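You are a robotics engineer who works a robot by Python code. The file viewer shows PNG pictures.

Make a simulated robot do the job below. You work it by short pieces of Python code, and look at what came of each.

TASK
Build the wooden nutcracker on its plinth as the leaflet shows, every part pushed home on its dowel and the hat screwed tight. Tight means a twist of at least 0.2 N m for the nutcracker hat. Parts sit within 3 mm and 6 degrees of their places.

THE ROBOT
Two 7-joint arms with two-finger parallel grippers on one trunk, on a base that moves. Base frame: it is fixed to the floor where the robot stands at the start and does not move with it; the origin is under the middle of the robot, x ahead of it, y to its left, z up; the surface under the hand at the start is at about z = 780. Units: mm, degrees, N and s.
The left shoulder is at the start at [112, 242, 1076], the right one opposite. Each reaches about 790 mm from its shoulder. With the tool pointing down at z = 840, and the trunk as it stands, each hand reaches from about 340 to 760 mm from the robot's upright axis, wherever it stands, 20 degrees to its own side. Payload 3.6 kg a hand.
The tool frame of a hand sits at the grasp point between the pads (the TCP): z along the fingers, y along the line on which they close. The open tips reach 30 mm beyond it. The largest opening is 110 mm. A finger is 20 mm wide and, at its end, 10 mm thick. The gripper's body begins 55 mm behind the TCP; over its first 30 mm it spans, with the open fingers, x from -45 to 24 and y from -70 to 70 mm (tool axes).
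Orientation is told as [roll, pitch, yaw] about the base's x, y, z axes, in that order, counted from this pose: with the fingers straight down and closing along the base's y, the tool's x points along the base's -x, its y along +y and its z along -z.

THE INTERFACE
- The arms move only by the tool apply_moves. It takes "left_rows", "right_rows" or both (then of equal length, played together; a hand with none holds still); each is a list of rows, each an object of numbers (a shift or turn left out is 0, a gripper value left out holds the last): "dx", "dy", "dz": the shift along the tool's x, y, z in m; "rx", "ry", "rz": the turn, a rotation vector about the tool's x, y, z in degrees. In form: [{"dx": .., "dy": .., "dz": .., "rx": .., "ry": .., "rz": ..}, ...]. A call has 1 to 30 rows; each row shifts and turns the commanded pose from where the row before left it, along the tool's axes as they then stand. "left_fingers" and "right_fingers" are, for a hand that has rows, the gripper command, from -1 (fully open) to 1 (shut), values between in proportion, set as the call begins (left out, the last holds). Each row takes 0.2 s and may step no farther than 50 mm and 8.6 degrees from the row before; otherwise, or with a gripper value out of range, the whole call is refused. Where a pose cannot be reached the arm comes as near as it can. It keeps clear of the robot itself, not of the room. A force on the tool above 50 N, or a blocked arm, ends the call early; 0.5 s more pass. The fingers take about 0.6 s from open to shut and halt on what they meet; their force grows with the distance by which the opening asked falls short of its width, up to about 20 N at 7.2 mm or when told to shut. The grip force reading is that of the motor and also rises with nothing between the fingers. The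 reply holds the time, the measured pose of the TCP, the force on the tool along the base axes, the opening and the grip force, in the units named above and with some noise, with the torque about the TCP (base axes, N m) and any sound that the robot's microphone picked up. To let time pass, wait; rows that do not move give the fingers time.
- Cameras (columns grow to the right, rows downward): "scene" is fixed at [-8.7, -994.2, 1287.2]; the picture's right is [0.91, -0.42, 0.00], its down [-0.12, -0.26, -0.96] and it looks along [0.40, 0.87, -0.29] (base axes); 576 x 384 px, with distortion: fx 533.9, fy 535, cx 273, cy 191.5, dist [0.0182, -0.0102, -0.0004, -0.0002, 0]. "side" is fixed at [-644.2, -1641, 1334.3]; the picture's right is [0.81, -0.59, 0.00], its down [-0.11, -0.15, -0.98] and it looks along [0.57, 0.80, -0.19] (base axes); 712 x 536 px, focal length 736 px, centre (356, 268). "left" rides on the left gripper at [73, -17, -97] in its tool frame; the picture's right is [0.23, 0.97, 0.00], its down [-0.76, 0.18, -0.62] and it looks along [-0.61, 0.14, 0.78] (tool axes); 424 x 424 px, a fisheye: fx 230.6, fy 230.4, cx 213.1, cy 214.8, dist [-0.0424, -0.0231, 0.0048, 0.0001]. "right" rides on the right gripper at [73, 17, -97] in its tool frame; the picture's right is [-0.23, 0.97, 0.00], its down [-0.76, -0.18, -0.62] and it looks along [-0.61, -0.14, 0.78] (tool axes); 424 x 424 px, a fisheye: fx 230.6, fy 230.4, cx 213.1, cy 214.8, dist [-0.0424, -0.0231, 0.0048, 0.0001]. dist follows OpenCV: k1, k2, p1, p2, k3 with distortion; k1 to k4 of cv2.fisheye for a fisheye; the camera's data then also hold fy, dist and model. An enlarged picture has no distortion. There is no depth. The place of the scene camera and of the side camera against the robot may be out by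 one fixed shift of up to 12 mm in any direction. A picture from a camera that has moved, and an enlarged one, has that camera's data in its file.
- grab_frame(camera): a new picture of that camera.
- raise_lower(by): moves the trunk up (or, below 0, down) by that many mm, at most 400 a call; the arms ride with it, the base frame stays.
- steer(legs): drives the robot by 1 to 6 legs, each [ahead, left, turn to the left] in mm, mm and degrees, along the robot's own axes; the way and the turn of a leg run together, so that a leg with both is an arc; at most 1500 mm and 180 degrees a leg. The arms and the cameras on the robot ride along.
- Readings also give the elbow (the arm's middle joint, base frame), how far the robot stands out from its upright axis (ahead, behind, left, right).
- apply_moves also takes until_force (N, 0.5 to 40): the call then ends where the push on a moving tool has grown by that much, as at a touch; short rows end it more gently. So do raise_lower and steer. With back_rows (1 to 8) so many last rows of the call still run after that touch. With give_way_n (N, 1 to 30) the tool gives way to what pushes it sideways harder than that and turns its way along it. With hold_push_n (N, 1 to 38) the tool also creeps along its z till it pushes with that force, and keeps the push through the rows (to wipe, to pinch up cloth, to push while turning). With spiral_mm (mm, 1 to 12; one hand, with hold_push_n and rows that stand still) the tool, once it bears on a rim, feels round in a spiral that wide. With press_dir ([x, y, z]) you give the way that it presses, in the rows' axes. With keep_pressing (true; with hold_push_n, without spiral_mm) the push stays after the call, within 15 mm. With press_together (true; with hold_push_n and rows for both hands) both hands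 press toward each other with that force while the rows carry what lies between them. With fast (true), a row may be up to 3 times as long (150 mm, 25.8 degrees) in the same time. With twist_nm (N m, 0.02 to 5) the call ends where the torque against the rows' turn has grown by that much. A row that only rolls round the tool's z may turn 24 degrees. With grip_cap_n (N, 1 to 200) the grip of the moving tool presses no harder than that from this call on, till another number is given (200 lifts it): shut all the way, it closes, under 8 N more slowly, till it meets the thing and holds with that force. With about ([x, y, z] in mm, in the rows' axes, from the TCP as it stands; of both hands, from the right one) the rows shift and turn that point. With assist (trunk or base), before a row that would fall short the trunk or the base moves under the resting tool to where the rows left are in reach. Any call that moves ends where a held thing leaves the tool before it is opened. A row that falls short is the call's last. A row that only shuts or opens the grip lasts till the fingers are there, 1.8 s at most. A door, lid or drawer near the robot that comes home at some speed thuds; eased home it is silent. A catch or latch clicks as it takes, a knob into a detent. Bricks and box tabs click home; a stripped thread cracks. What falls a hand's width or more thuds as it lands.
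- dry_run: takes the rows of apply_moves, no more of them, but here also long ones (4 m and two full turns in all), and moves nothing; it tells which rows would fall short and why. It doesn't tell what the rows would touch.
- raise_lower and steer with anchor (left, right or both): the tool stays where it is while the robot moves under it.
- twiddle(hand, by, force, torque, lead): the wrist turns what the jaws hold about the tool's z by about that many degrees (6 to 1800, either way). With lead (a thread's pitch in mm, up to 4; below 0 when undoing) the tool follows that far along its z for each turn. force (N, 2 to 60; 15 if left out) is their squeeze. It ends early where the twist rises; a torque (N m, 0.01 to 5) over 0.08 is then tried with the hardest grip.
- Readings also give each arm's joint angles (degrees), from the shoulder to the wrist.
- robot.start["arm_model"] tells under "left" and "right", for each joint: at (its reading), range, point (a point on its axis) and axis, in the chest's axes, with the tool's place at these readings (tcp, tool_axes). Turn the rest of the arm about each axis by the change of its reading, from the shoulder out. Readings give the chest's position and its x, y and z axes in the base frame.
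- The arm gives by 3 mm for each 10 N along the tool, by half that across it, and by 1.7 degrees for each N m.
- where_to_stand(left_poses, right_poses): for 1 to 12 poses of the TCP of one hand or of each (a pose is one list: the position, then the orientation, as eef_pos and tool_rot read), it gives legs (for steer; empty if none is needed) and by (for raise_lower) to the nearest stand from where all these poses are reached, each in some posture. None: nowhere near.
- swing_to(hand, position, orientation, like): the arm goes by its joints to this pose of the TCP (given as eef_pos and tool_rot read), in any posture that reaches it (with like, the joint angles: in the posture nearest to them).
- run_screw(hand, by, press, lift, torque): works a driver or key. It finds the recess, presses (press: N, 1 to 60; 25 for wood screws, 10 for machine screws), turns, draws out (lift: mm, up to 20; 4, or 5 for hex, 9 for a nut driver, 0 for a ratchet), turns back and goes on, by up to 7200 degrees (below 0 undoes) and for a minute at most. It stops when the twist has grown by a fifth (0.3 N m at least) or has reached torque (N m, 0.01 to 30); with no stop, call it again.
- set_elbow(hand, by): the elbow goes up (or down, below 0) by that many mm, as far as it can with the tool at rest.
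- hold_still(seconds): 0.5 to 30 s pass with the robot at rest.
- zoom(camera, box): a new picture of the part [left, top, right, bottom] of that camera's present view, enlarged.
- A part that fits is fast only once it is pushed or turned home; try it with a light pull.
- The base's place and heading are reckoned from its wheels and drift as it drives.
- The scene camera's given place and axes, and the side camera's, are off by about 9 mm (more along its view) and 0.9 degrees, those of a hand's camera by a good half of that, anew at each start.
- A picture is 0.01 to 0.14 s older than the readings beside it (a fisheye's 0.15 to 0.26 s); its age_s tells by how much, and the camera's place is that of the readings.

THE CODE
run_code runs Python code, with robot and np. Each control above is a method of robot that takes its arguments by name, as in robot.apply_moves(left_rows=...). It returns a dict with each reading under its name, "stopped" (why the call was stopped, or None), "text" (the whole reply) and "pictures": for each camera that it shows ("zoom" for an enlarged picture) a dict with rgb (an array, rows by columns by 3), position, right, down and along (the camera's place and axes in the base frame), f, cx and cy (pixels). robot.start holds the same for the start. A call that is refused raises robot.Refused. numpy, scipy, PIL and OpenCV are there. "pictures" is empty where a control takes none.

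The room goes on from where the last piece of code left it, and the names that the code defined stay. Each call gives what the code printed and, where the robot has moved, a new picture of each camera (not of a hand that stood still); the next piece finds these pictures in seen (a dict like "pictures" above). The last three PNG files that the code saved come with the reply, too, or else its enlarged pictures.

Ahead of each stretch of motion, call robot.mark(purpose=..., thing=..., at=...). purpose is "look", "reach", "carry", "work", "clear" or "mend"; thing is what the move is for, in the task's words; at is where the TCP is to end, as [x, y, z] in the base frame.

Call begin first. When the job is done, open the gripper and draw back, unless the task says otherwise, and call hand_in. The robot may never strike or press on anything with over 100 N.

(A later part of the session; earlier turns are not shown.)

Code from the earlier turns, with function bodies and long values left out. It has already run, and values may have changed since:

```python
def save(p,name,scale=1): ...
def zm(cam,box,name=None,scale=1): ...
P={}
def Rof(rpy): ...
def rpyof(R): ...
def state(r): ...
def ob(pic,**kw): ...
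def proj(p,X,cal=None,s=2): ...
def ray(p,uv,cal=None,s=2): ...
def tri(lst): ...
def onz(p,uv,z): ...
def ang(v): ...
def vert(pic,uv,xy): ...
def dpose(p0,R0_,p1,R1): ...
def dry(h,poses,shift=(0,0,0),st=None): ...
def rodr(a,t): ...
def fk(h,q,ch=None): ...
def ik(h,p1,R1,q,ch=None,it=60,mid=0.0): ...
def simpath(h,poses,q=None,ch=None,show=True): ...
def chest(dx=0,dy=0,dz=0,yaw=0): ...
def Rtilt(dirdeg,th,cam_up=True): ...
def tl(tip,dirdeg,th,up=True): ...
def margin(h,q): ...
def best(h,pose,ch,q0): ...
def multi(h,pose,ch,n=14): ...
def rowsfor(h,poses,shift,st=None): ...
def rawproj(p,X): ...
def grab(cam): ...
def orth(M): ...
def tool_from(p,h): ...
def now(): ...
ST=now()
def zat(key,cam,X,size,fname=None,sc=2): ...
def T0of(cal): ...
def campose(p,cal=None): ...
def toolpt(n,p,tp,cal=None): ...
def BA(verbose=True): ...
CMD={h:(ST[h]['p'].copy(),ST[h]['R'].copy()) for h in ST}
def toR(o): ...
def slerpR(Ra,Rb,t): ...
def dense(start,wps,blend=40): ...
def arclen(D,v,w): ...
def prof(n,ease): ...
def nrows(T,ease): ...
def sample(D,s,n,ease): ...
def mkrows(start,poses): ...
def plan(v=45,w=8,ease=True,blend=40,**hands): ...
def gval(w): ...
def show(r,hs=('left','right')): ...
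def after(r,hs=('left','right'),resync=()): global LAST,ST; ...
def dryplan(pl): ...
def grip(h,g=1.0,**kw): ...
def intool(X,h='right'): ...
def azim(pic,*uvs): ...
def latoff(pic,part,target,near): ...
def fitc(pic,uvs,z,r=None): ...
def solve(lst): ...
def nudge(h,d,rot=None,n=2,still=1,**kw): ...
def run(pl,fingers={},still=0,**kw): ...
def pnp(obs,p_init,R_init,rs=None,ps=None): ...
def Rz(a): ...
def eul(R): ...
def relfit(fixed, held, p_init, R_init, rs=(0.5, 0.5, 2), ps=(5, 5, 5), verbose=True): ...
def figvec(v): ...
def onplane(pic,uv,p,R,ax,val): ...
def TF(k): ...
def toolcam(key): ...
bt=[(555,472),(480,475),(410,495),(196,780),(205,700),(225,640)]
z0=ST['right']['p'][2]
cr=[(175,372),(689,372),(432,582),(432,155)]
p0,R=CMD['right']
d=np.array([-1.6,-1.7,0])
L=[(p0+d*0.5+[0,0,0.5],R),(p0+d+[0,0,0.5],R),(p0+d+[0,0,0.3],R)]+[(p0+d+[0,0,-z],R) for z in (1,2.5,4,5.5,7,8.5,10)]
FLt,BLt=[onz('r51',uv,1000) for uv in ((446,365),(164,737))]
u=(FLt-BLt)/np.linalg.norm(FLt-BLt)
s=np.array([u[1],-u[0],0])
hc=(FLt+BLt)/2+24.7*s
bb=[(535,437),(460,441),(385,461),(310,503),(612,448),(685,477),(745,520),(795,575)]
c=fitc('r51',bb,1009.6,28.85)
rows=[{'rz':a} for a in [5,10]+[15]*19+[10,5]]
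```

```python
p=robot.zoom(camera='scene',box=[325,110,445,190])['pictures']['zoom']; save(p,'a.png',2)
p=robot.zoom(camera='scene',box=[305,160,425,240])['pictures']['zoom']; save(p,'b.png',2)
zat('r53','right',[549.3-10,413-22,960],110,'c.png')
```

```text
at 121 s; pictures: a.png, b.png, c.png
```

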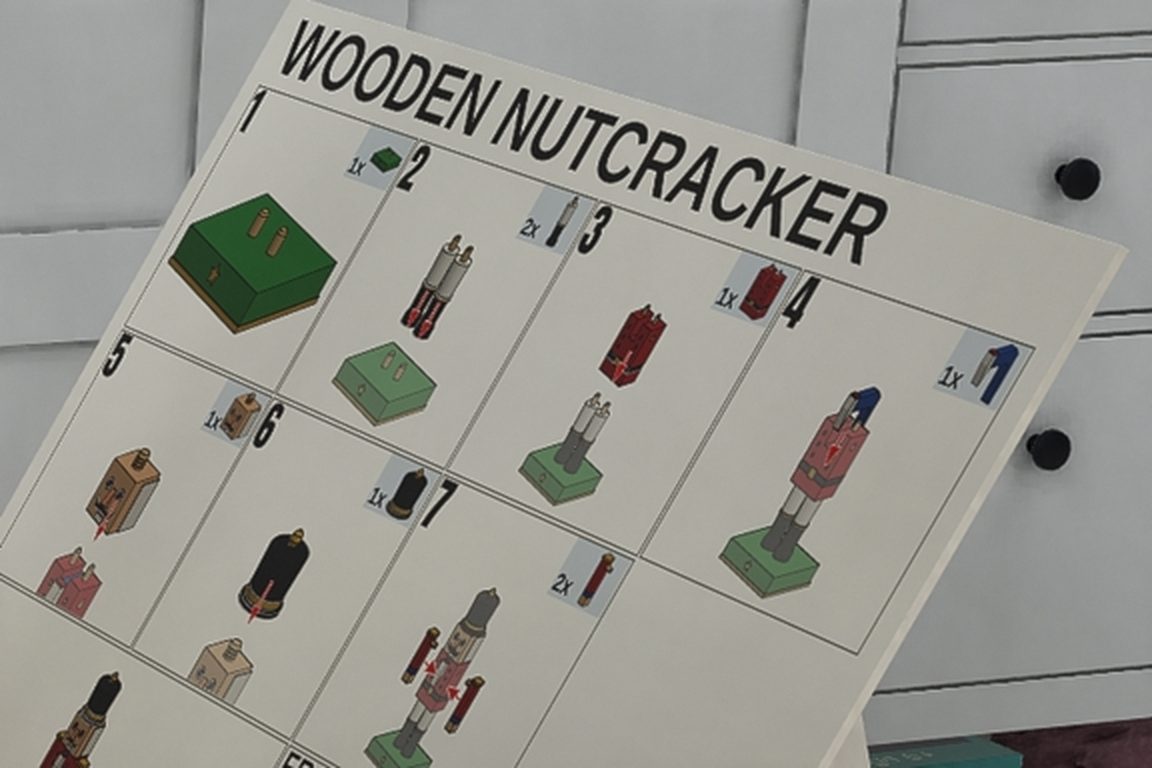

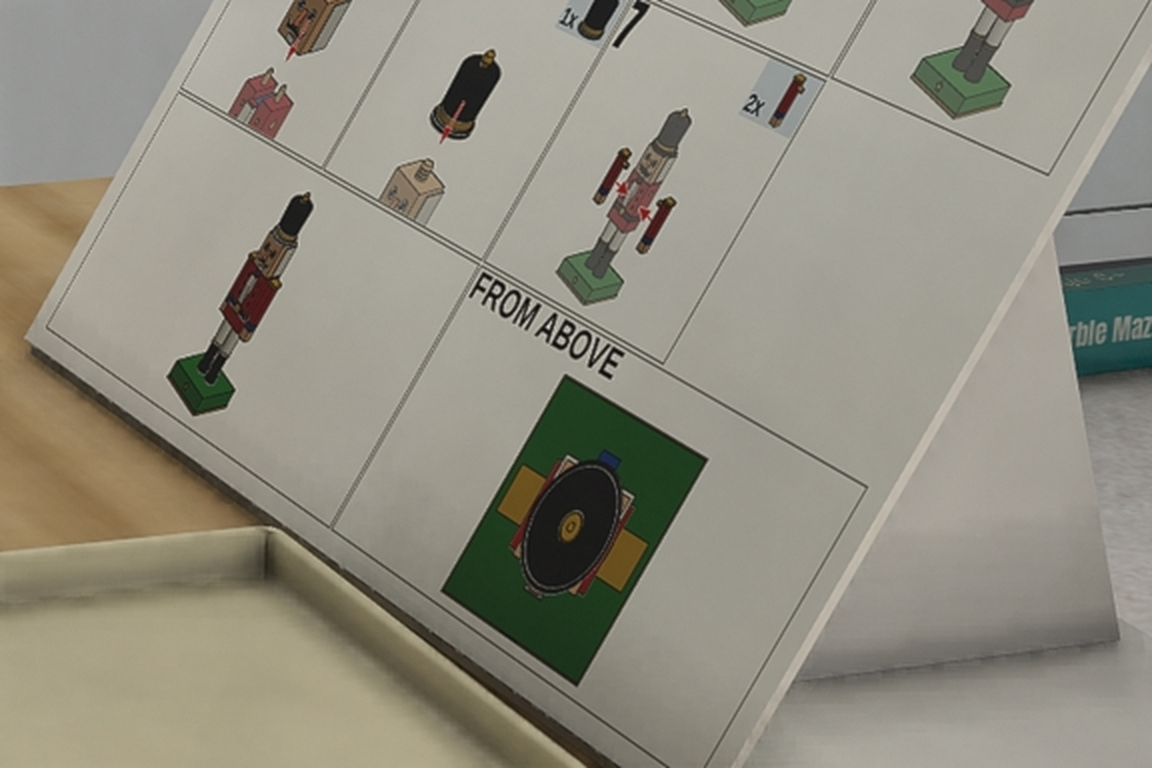

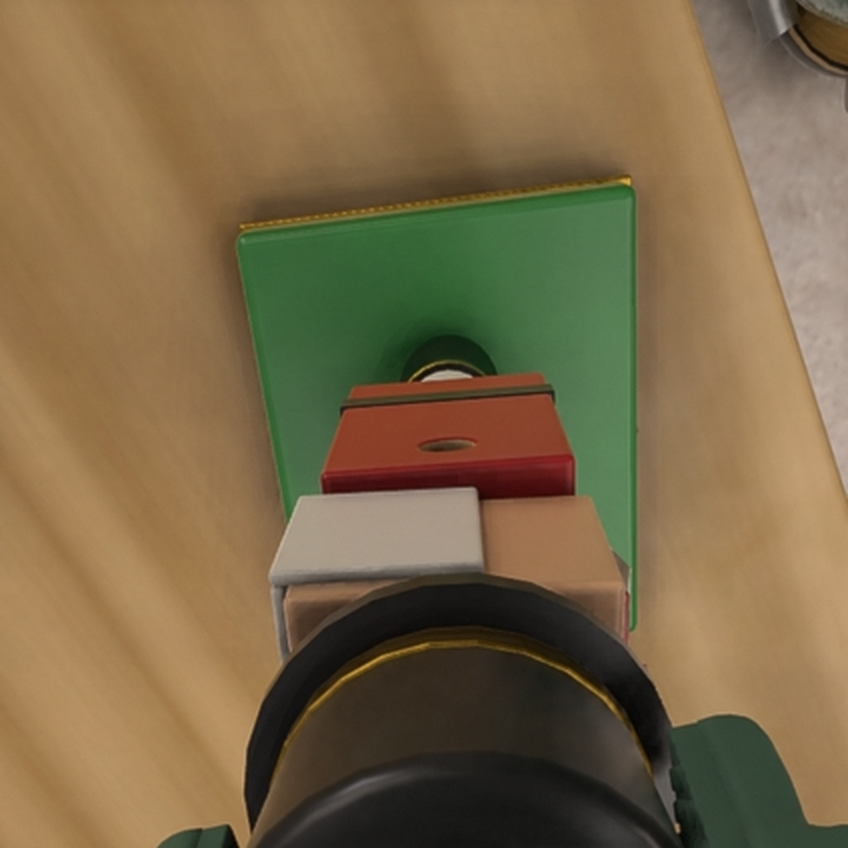

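```python
def azl(key,a,b,z):
    A,B=onz(key,a,z),onz(key,b,z); d=B-A; return round(np.degrees(np.arctan2(d[1],d[0])),1),np.round((A+B)/2,1),round(np.linalg.norm(d),1)
print('plinth',azl('r53',(241,236),(631,187),805.4))
print('torso',azl('r53',(324,473),(573,456),956.6))
print('belt',azl('r53',(342,408),(554,391),904))
print('head',azl('r53',(288,592),(622,582),1000))
print('hair',azl('r53',(273,574),(481,565),997))
zat('l53','left',[549.3,413,880],260,'a.png')
```

```text
plinth (np.float64(152.3), array([523.8, 364.6, 805.4]), np.float64(96.4))
torso (np.float64(150.0), array([534. , 387.4, 956.6]), np.float64(38.9))
belt (np.float64(150.5), array([534.2, 387.1, 904. ]), np.float64(40.8))
head (np.float64(148.1), array([ 536.1,  392.4, 1000. ]), np.float64(43.2))
hair (np.float64(148.9), array([543.8, 385.7, 997. ]), np.float64(27.2))
at 121 s; pictures: a.png
```

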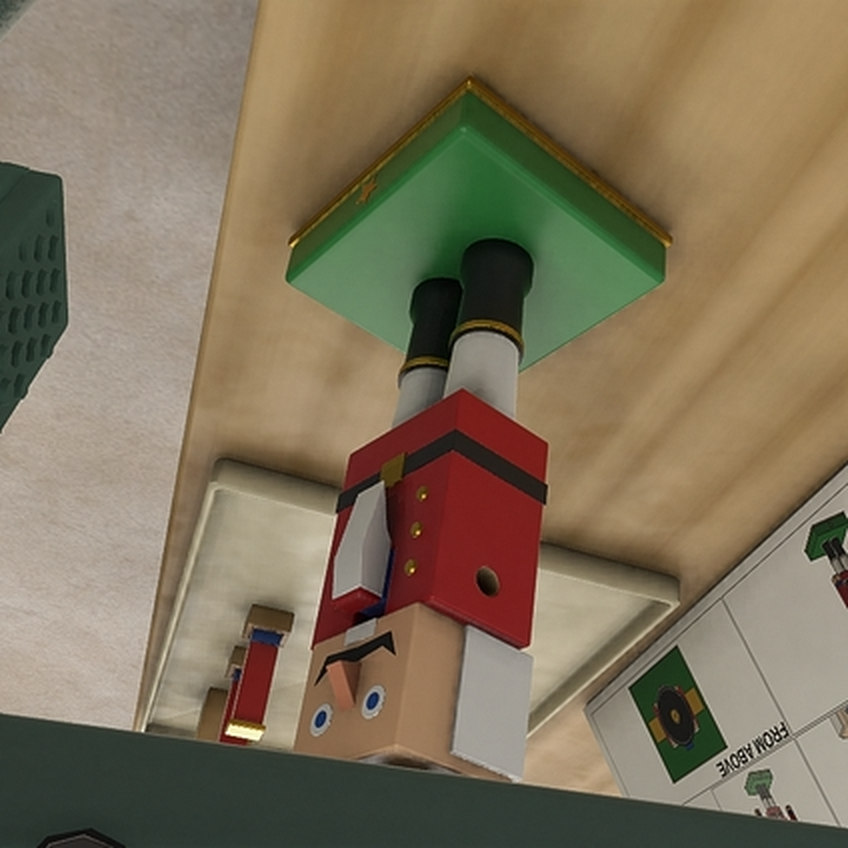

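```python
robot.mark(purpose='work',thing='nutcracker hat',at=[549,413.6,1056])
rows=[{'dx':-0.0007,'dy':0.0001},{'dx':-0.0007,'dy':0.0001}]+[{'rz':-a} for a in [12]+[24]*12+[12,3]]
r=robot.apply_moves(right_rows=rows,right_fingers=gval(64))
after(r,('right',),resync=('right',))
zat('r54','right',[549.3,413,1040],110,'a.png')
zat('s54','scene',[549.3,413,1030],150,'b.png')
```

```text
t 124.7 stopped: None
  right pos [ 549.53  413.52 1053.36] rot [ 0.19 -0.01 25.15] err [ 1.45  1.29 -3.25] F [-0.1, 0.2, 0.0] T [0.04, 0.02, -0.01] w 63.5 gf 0.0 q [138, -16, -97, 66, -89, 108, -159]
  > right joints allow a turn about the tool's z of: [330.0, -10.0]
at 125 s; pictures: scene, right, side, a.png, b.png
```

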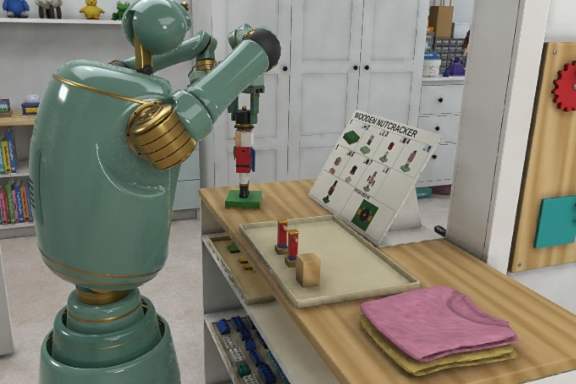

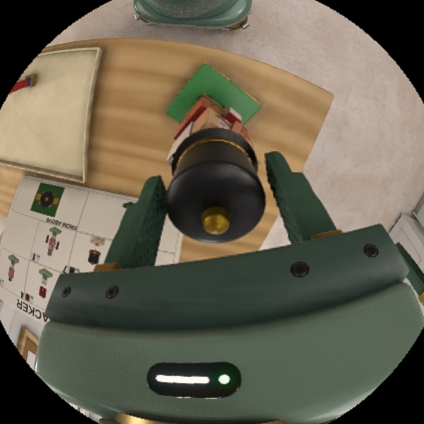

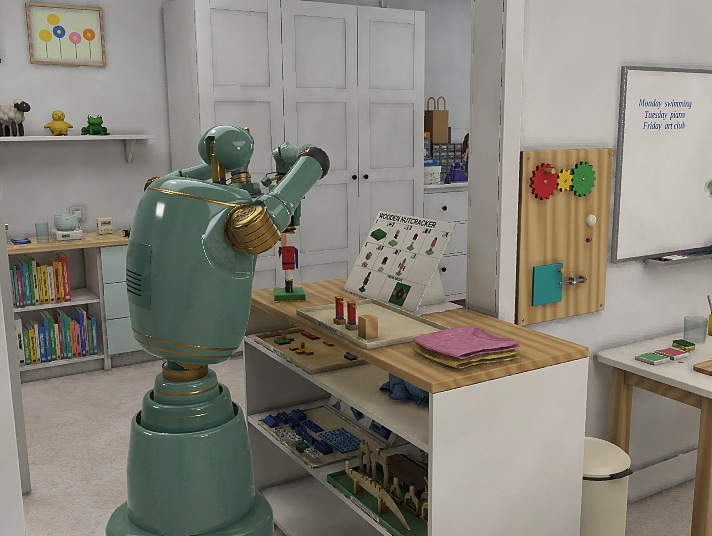

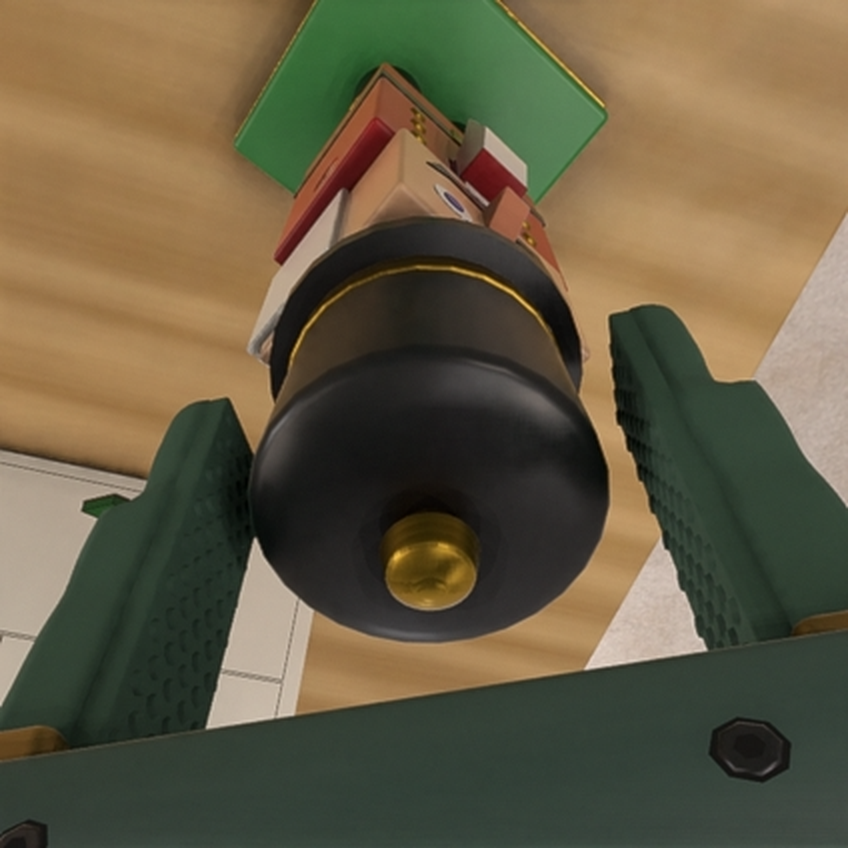

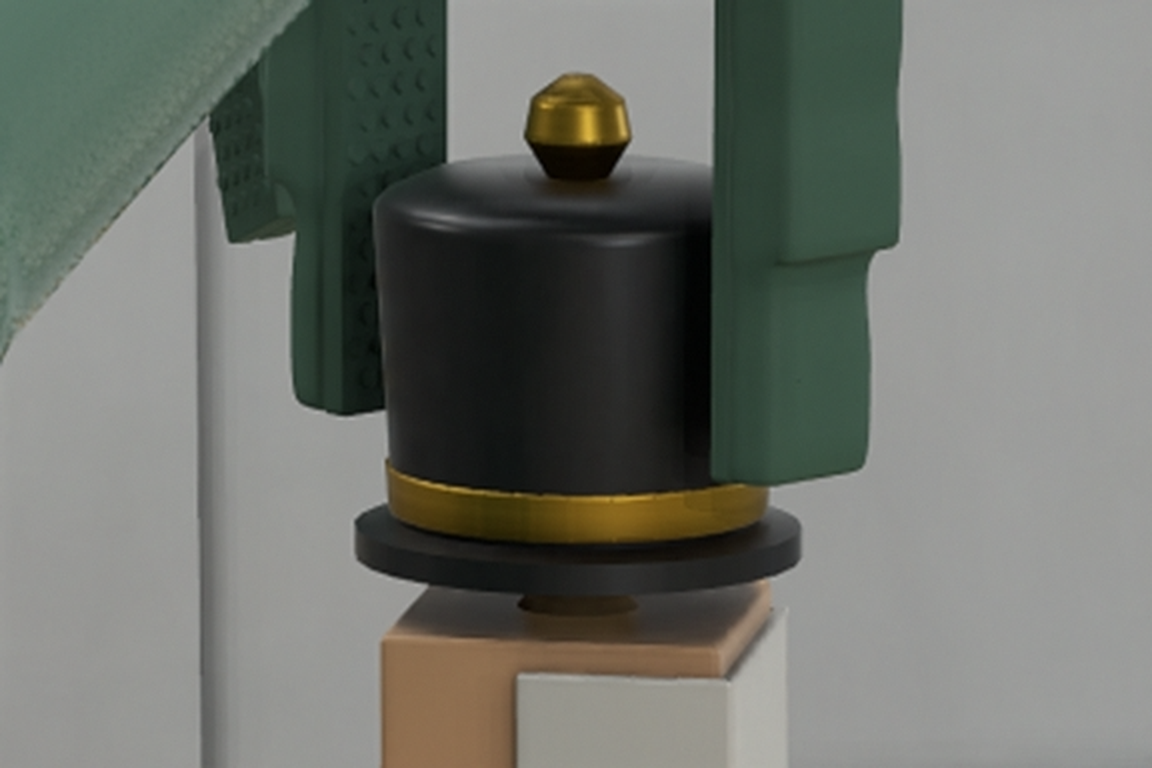

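```python
def hatin(key,cr,bb=None):
    st=P[key]['st']['right']
    f=lambda dz: fitc(key,cr,st['p'][2]+dz)
    a,b=f(-3),f(1); dz=-3+4*(26.3-a[2])/(b[2]-a[2]); c=f(dz)
    out=(np.r_[c[:2],st['p'][2]+dz]-st['p'])@st['R']; print('crown in tool',out)
    if bb:
        zb=st['p'][2]+dz-46.3; c=fitc(key,bb,zb,28.85); o2=(np.r_[c[0],zb]-st['p'])@st['R']; print('brim in tool',o2,c[1]); out=(out+o2)/2
    return out
h=hatin('r54',[(251,497),(609,497),(430,347),(430,642)],[(430,216),(340,243),(520,245),(578,335)])
print(h)
```

```text
crown in tool [-1.45  0.15  0.07]
brim in tool [-1.49  0.33 46.37] [ 0.05  0.01 -0.09  0.06]
[-1.47  0.24 23.22]
at 125 s; pictures: none, as the robot has not moved
```

```python
robot.mark(purpose='work',thing='nutcracker hat',at=[549,413.6,1051])
rows=[{'dx':0.0},{'dx':0.0}]+[{'rz':a} for a in [6,12]+[18]*16+[10,4]]
print(sum(x.get('rz',0) for x in rows))
r=robot.apply_moves(right_rows=rows,right_fingers=1.0,about=[-1.3,0.1,0],hold_push_n=5,twist_nm=0.15)
after(r,('right',),resync=('right',))
zat('r55','right',[549.3,413,1040],110,'a.png')
zat('s55','scene',[549.3,413,1030],150,'b.png')
```

```text
320
t 130.2 stopped: None
  right pos [ 548.72  413.54 1050.89] rot [ 0.27 -0.13 64.87] err [-0.81  0.02 -2.47] F [-0.8, 0.3, 4.4] T [0.07, 0.02, 0.02] w 51.3 gf 20.8 q [140, -16, -101, 67, -83, 104, 161]
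  > right joints allow a turn about the tool's z of: [10.0, -330.0]
at 130 s; pictures: scene, right, side, a.png, b.png
```

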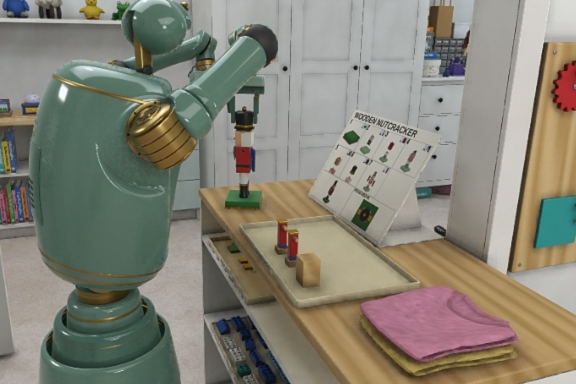

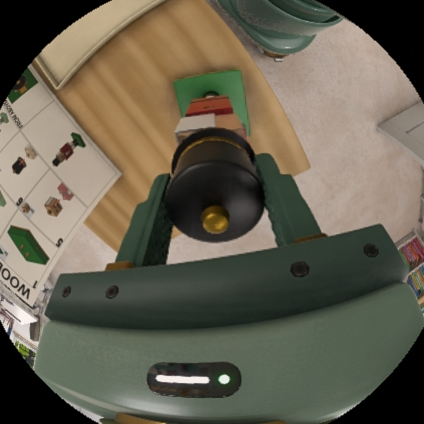

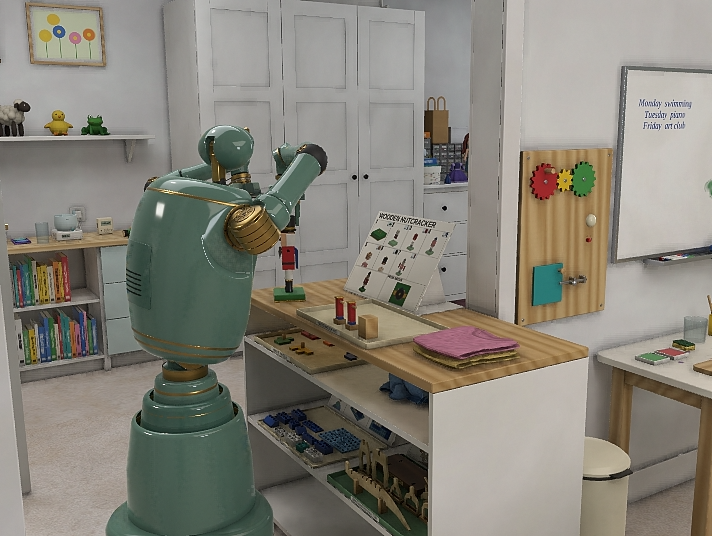

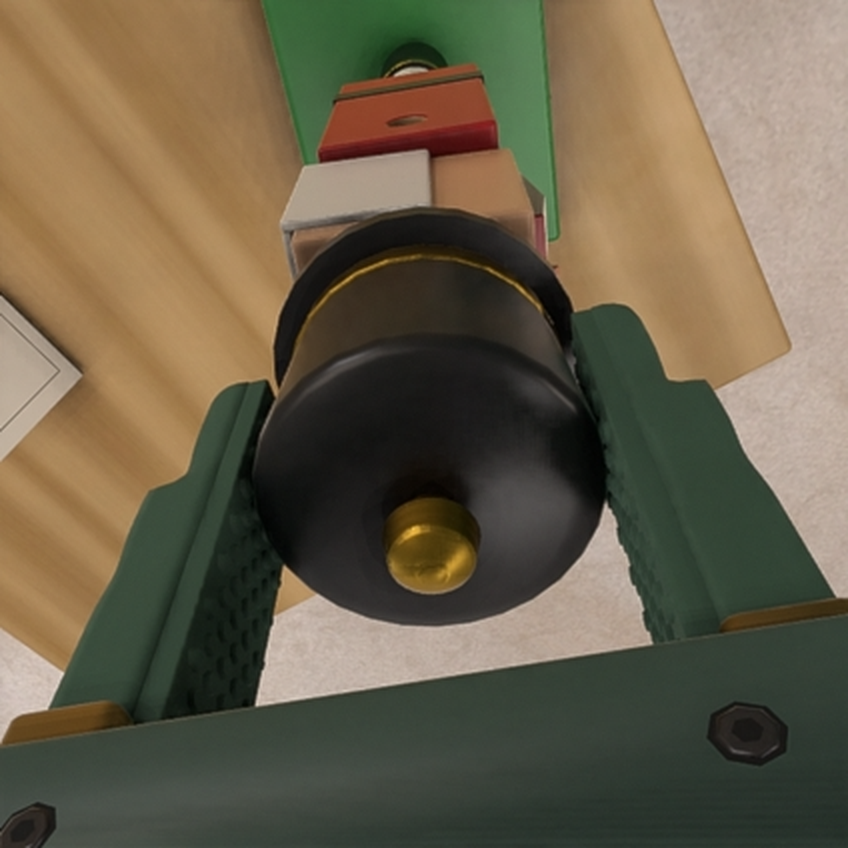

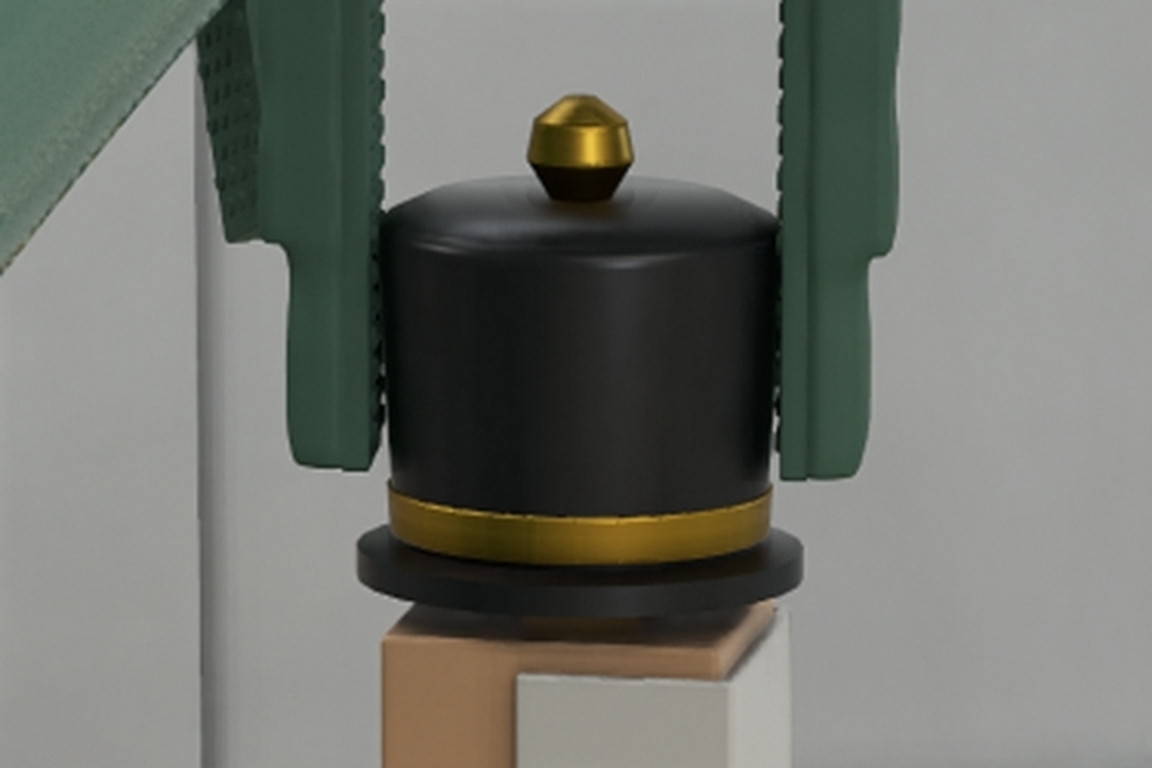

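```python
robot.mark(purpose='work',thing='nutcracker hat',at=[549,413.6,1051])
rows=[{'dx':-0.0007,'dz':-0.001},{'dx':-0.0007,'dz':-0.001}]+[{'rz':-a} for a in [12]+[24]*12+[14,6]]
r=robot.apply_moves(right_rows=rows,right_fingers=gval(64))
after(r,('right',),resync=('right',))
zat('r56','right',[549.3,413,1040],110,'a.png')
zat('s56','scene',[549.3,413,1030],150,'b.png')
```

```text
t 134.2 stopped: None
  right pos [ 551.05  413.37 1049.8 ] rot [ 0.2   0.03 25.19] err [ 2.33 -0.18 -1.08] F [0.1, -0.3, 0.3] T [0.0, -0.01, 0.01] w 64.4 gf 0.0 q [138, -16, -98, 66, -88, 107, -160]
  > right joints allow a turn about the tool's z of: [330.0, -10.0]
at 134 s; pictures: scene, right, side, a.png, b.png
```

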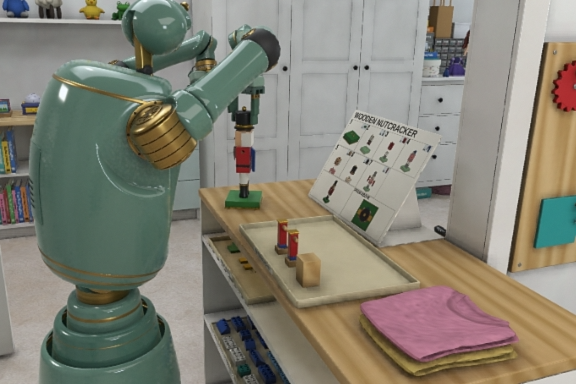

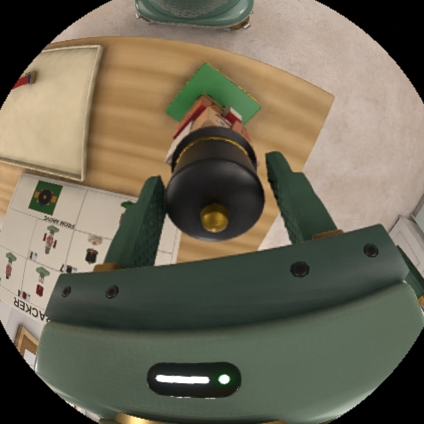

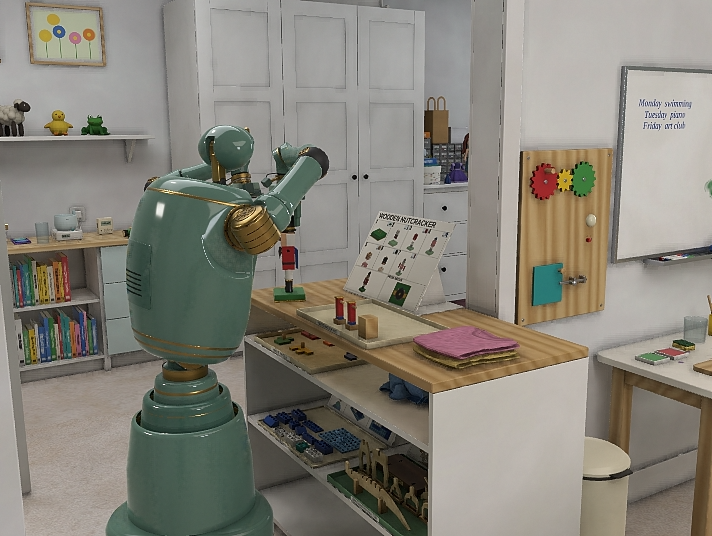

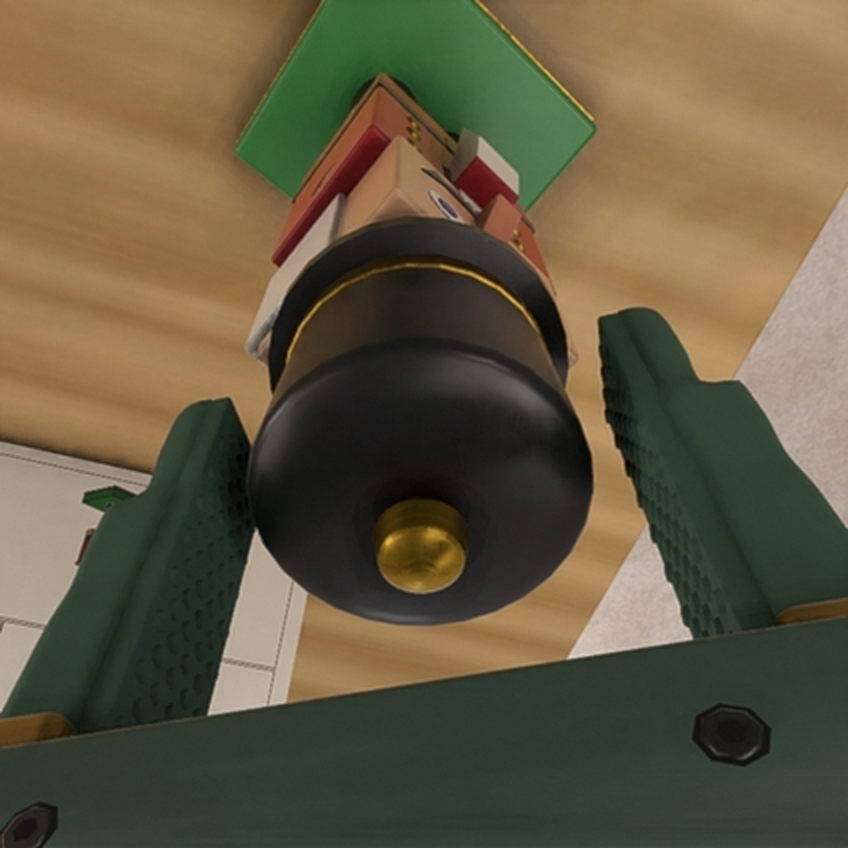

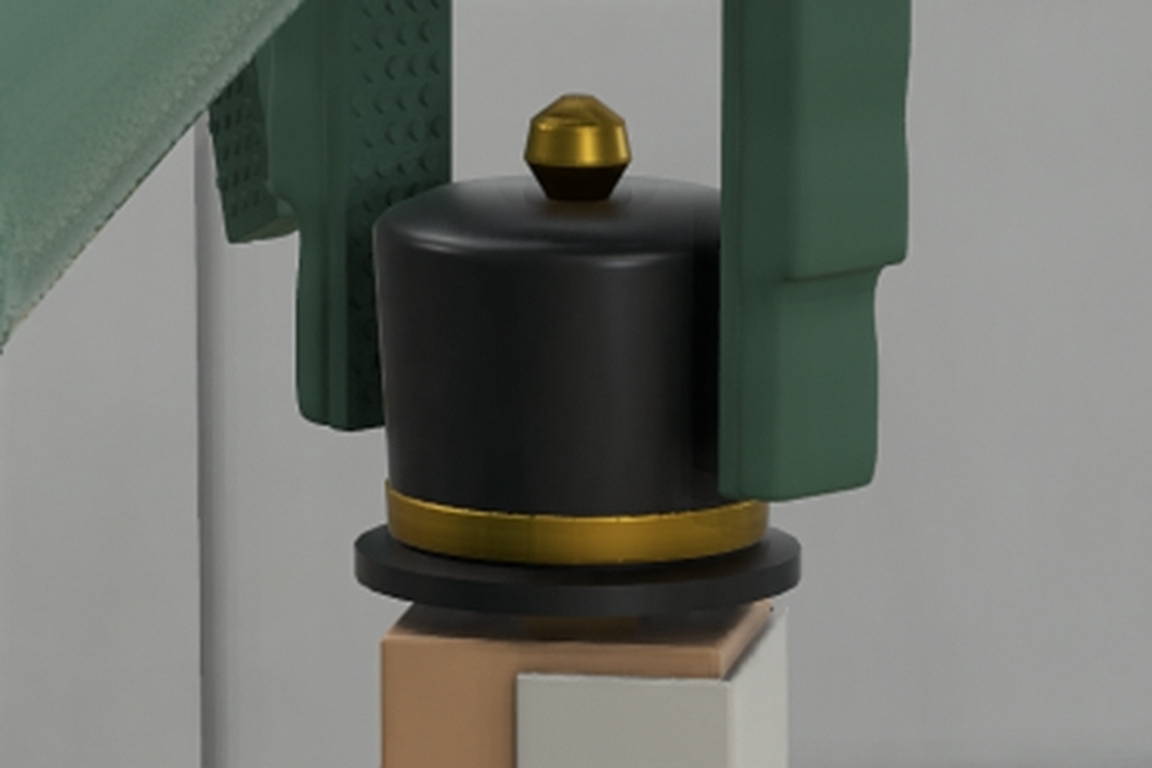

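```python
h=hatin('r56',[(249,482),(593,482),(422,339),(422,625)],[(420,216),(335,243),(510,245),(566,335)])
rows=[{'dy':float(h[1])/2000},{'dy':float(h[1])/2000}]+[{'rz':a} for a in [6,12]+[18]*13+[16,14,12,10,8,5,3]]
print(sum(x.get('rz',0) for x in rows))
r=robot.apply_moves(right_rows=rows,right_fingers=1.0,about=[float(h[0]),0,0],hold_push_n=5,twist_nm=0.12)
after(r,('right',),resync=('right',))
zat('r57','right',[549.3,413,1000],130,'a.png')
zat('s57','scene',[549.3,413,1030],150,'b.png')
```

```text
crown in tool [-0.3  -0.13  0.64]
brim in tool [-0.48  0.27 46.94] [ 0.08  0.04 -0.16  0.11]
320
t 140.0 stopped: None
  right pos [ 548.87  414.03 1048.29] rot [ 0.21 -0.27 65.01] err [-2.18  0.66 -1.52] F [-0.4, 0.7, 3.4] T [0.05, 0.05, 0.03] w 51.4 gf 20.0 q [141, -16, -102, 67, -81, 102, 161]
  > right joints allow a turn about the tool's z of: [10.0, -330.0]
at 140 s; pictures: scene, right, side, a.png, b.png
```

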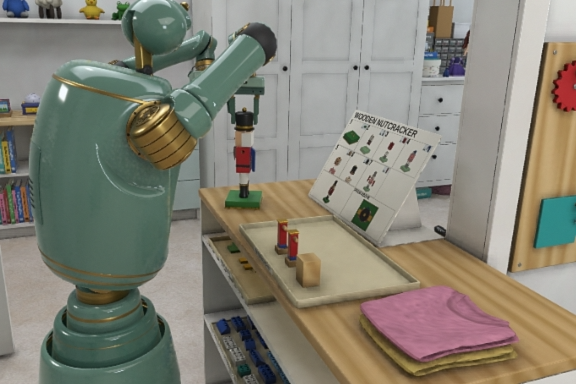

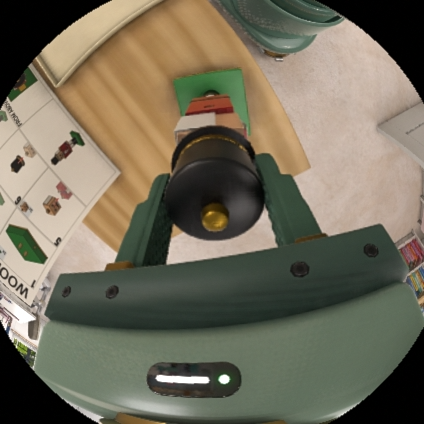

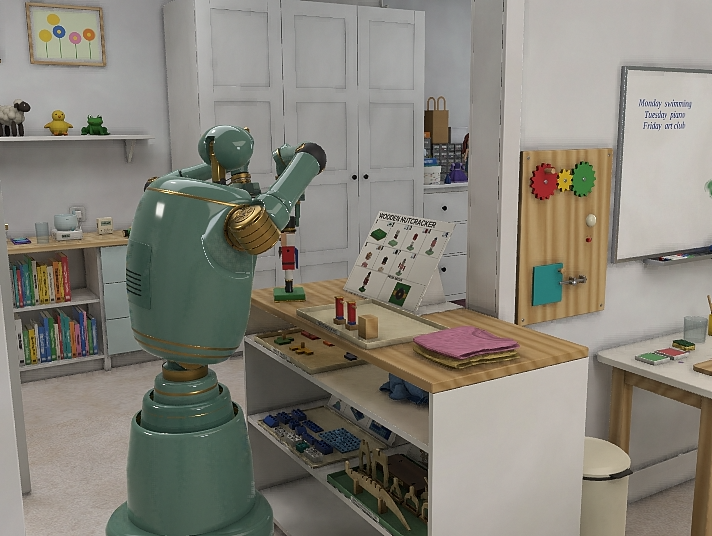

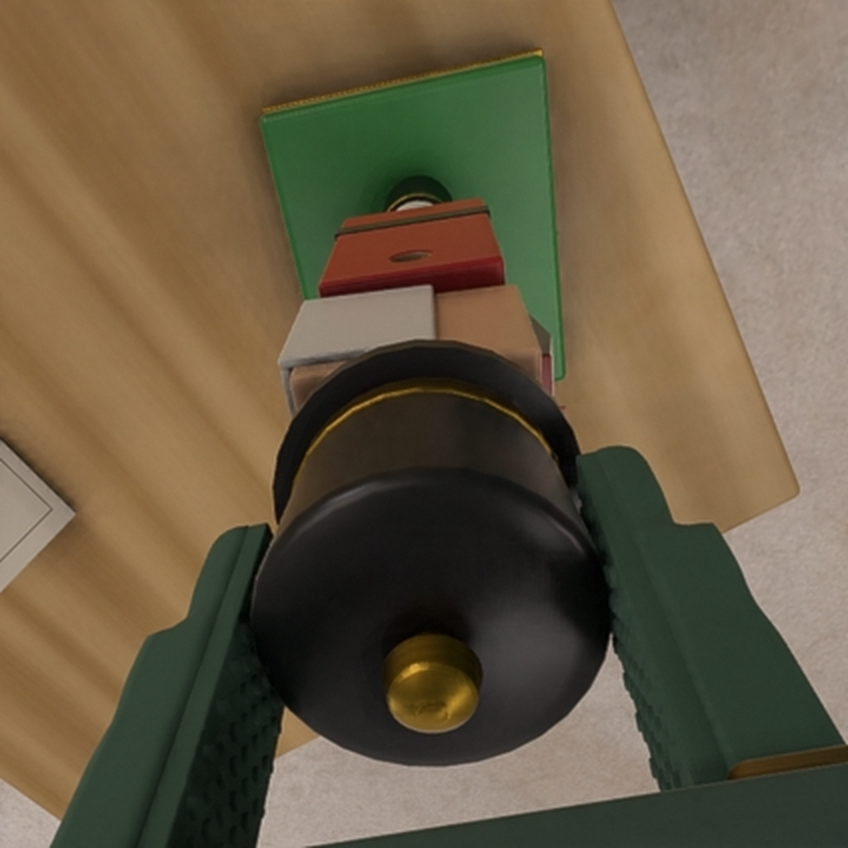

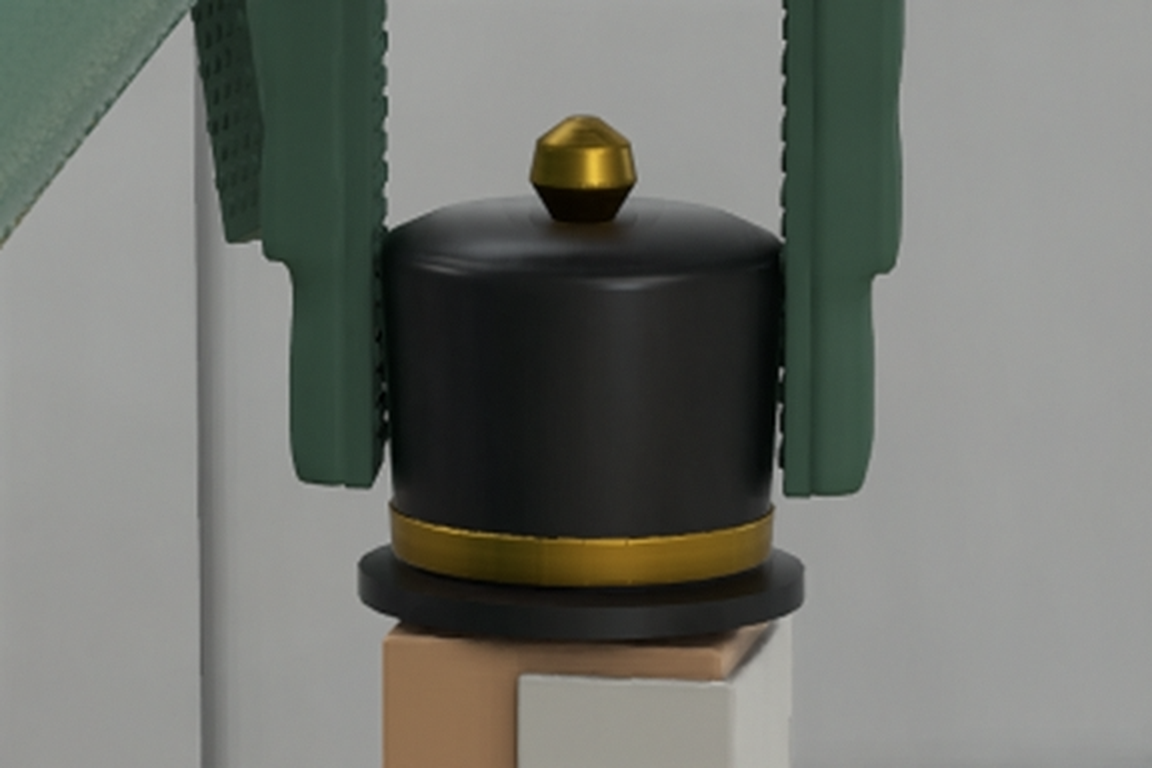

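```python
print('plinth',azl('r57',(263,117),(543,56),805.4),'torso',azl('r57',(319,286),(502,256),956.6),'hair',azl('r57',(280,362),(437,337),997))
robot.mark(purpose='work',thing='nutcracker hat',at=[549,413.6,1047])
rows=[{'dz':-0.0005},{'dz':-0.0005}]+[{'rz':-a} for a in [12]+[24]*12+[14,6]]
r=robot.apply_moves(right_rows=rows,right_fingers=gval(64))
after(r,('right',),resync=('right',))
zat('r58','right',[549.3,413,1040],110,'a.png')
zat('s58','scene',[549.3,413,1030],150,'b.png')
```

```text
plinth (np.float64(151.7), array([521.2, 366.5, 805.4]), np.float64(96.6)) torso (np.float64(150.2), array([533.3, 388.4, 956.6]), np.float64(39.3)) hair (np.float64(150.4), array([542.7, 386. , 997. ]), np.float64(28.1))
t 143.8 stopped: None
  right pos [ 550.13  413.79 1049.09] rot [ 0.19  0.04 25.23] err [ 1.26 -0.23  0.8 ] F [-0.3, 0.6, -0.3] T [0.02, 0.03, -0.03] w 64.4 gf 0.0 q [137, -16, -98, 67, -88, 106, -159]
  > right joints allow a turn about the tool's z of: [330.0, -10.0]
at 144 s; pictures: scene, right, side, a.png, b.png
```

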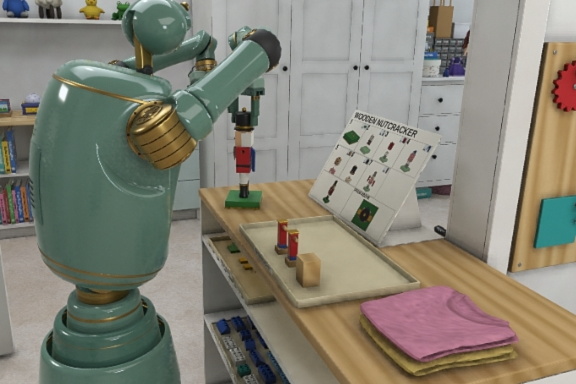

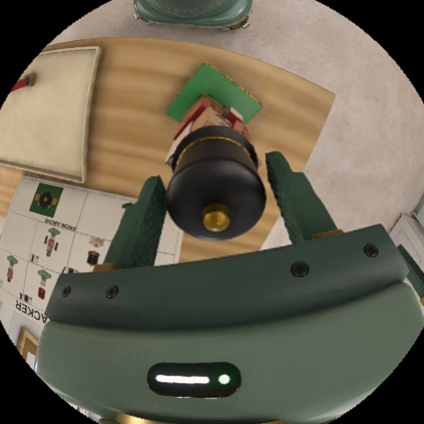

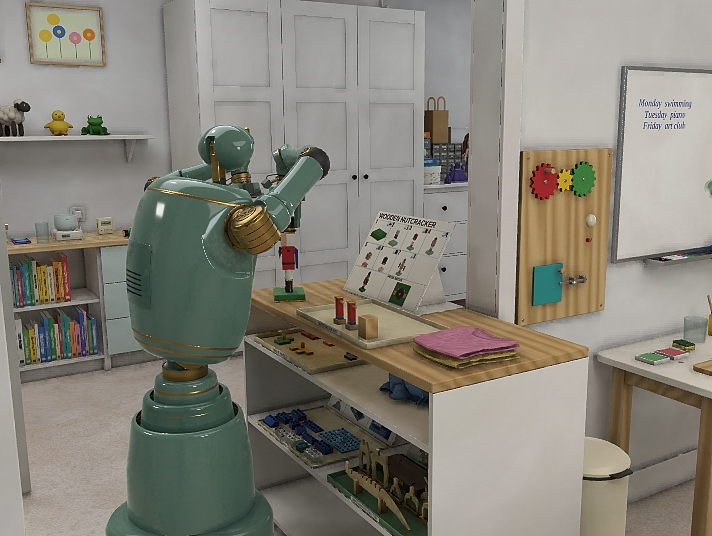

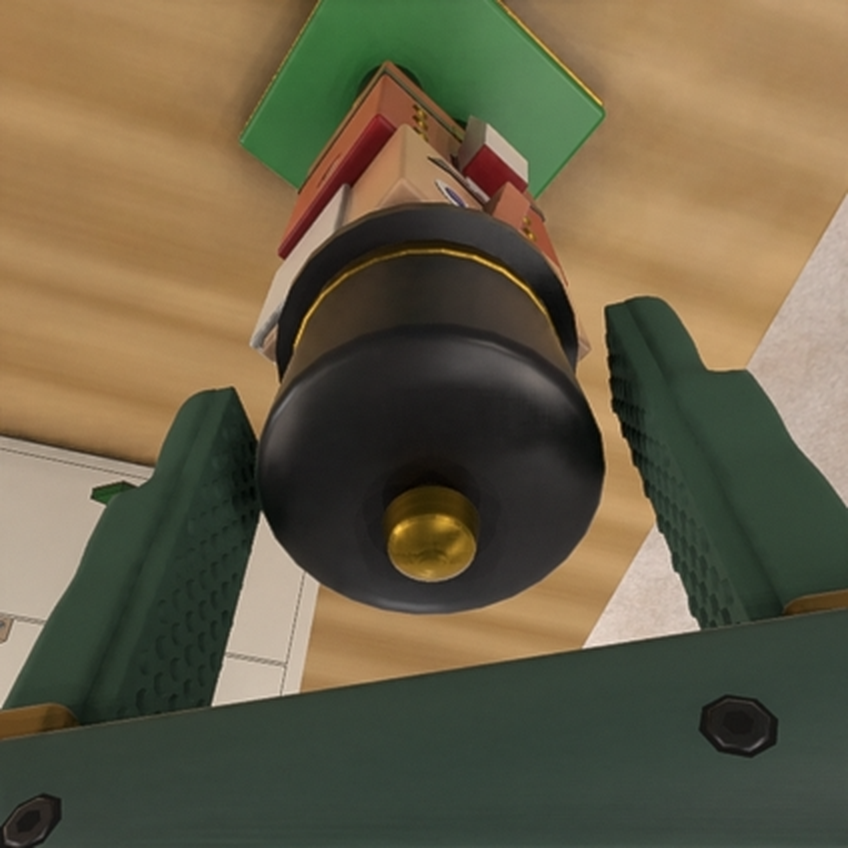

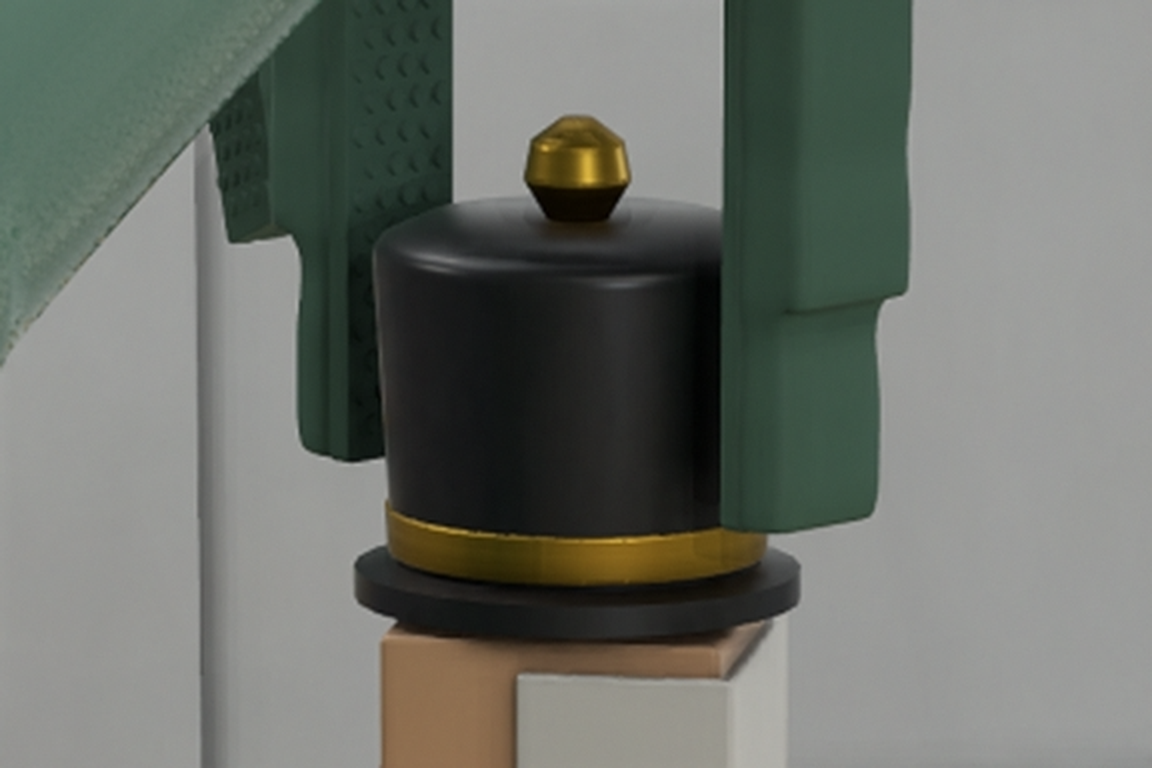

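```python
h=hatin('r58',[(258,468),(605,468),(431,324),(431,614)],[(428,202),(343,229),(518,231),(575,320)])
robot.mark(purpose='work',thing='nutcracker hat',at=[549.5,413.8,1046])
rows=[{'dy':float(h[1])/2000},{'dy':float(h[1])/2000}]+[{'rz':a} for a in [5,8,8,8,8,8,7,6,5,5]+[4]*18]
print(sum(x.get('rz',0) for x in rows))
r=robot.apply_moves(right_rows=rows,right_fingers=1.0,about=[float(h[0]),0,0],hold_push_n=12,twist_nm=0.15)
after(r,('right',),resync=('right',))
zat('r59','right',[549.3,413,1000],130,'a.png')
zat('s59','scene',[549.3,413,1030],150,'b.png')
zat('s60','scene',[549.3,413,900],400,'c.png')
```

```text
crown in tool [0.15 0.74 0.38]
brim in tool [-0.14  0.85 46.68] [ 0.1   0.04 -0.19  0.13]
140
t 149.8 stopped: stopped in row 24 (right hand): the torque grew by the amount asked; the commanded pose is now the measured one
  right pos [ 548.91  411.12 1046.55] rot [  0.1    0.17 -85.69] err [-1.22 -2.68 -2.54] F [-0.1, -0.2, 1.0] T [-0.01, 0.0, -0.01] w 51.6 gf 20.1 q [138, -16, -98, 68, -87, 105, -47]
  > right joints allow a turn about the tool's z of: [220.0, -120.0]
  > stopped in row 24 (right hand): the torque grew by the amount asked; the commanded pose is now the measured one
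at 150 s; pictures: scene, right, side, a.png, b.png, c.png
```

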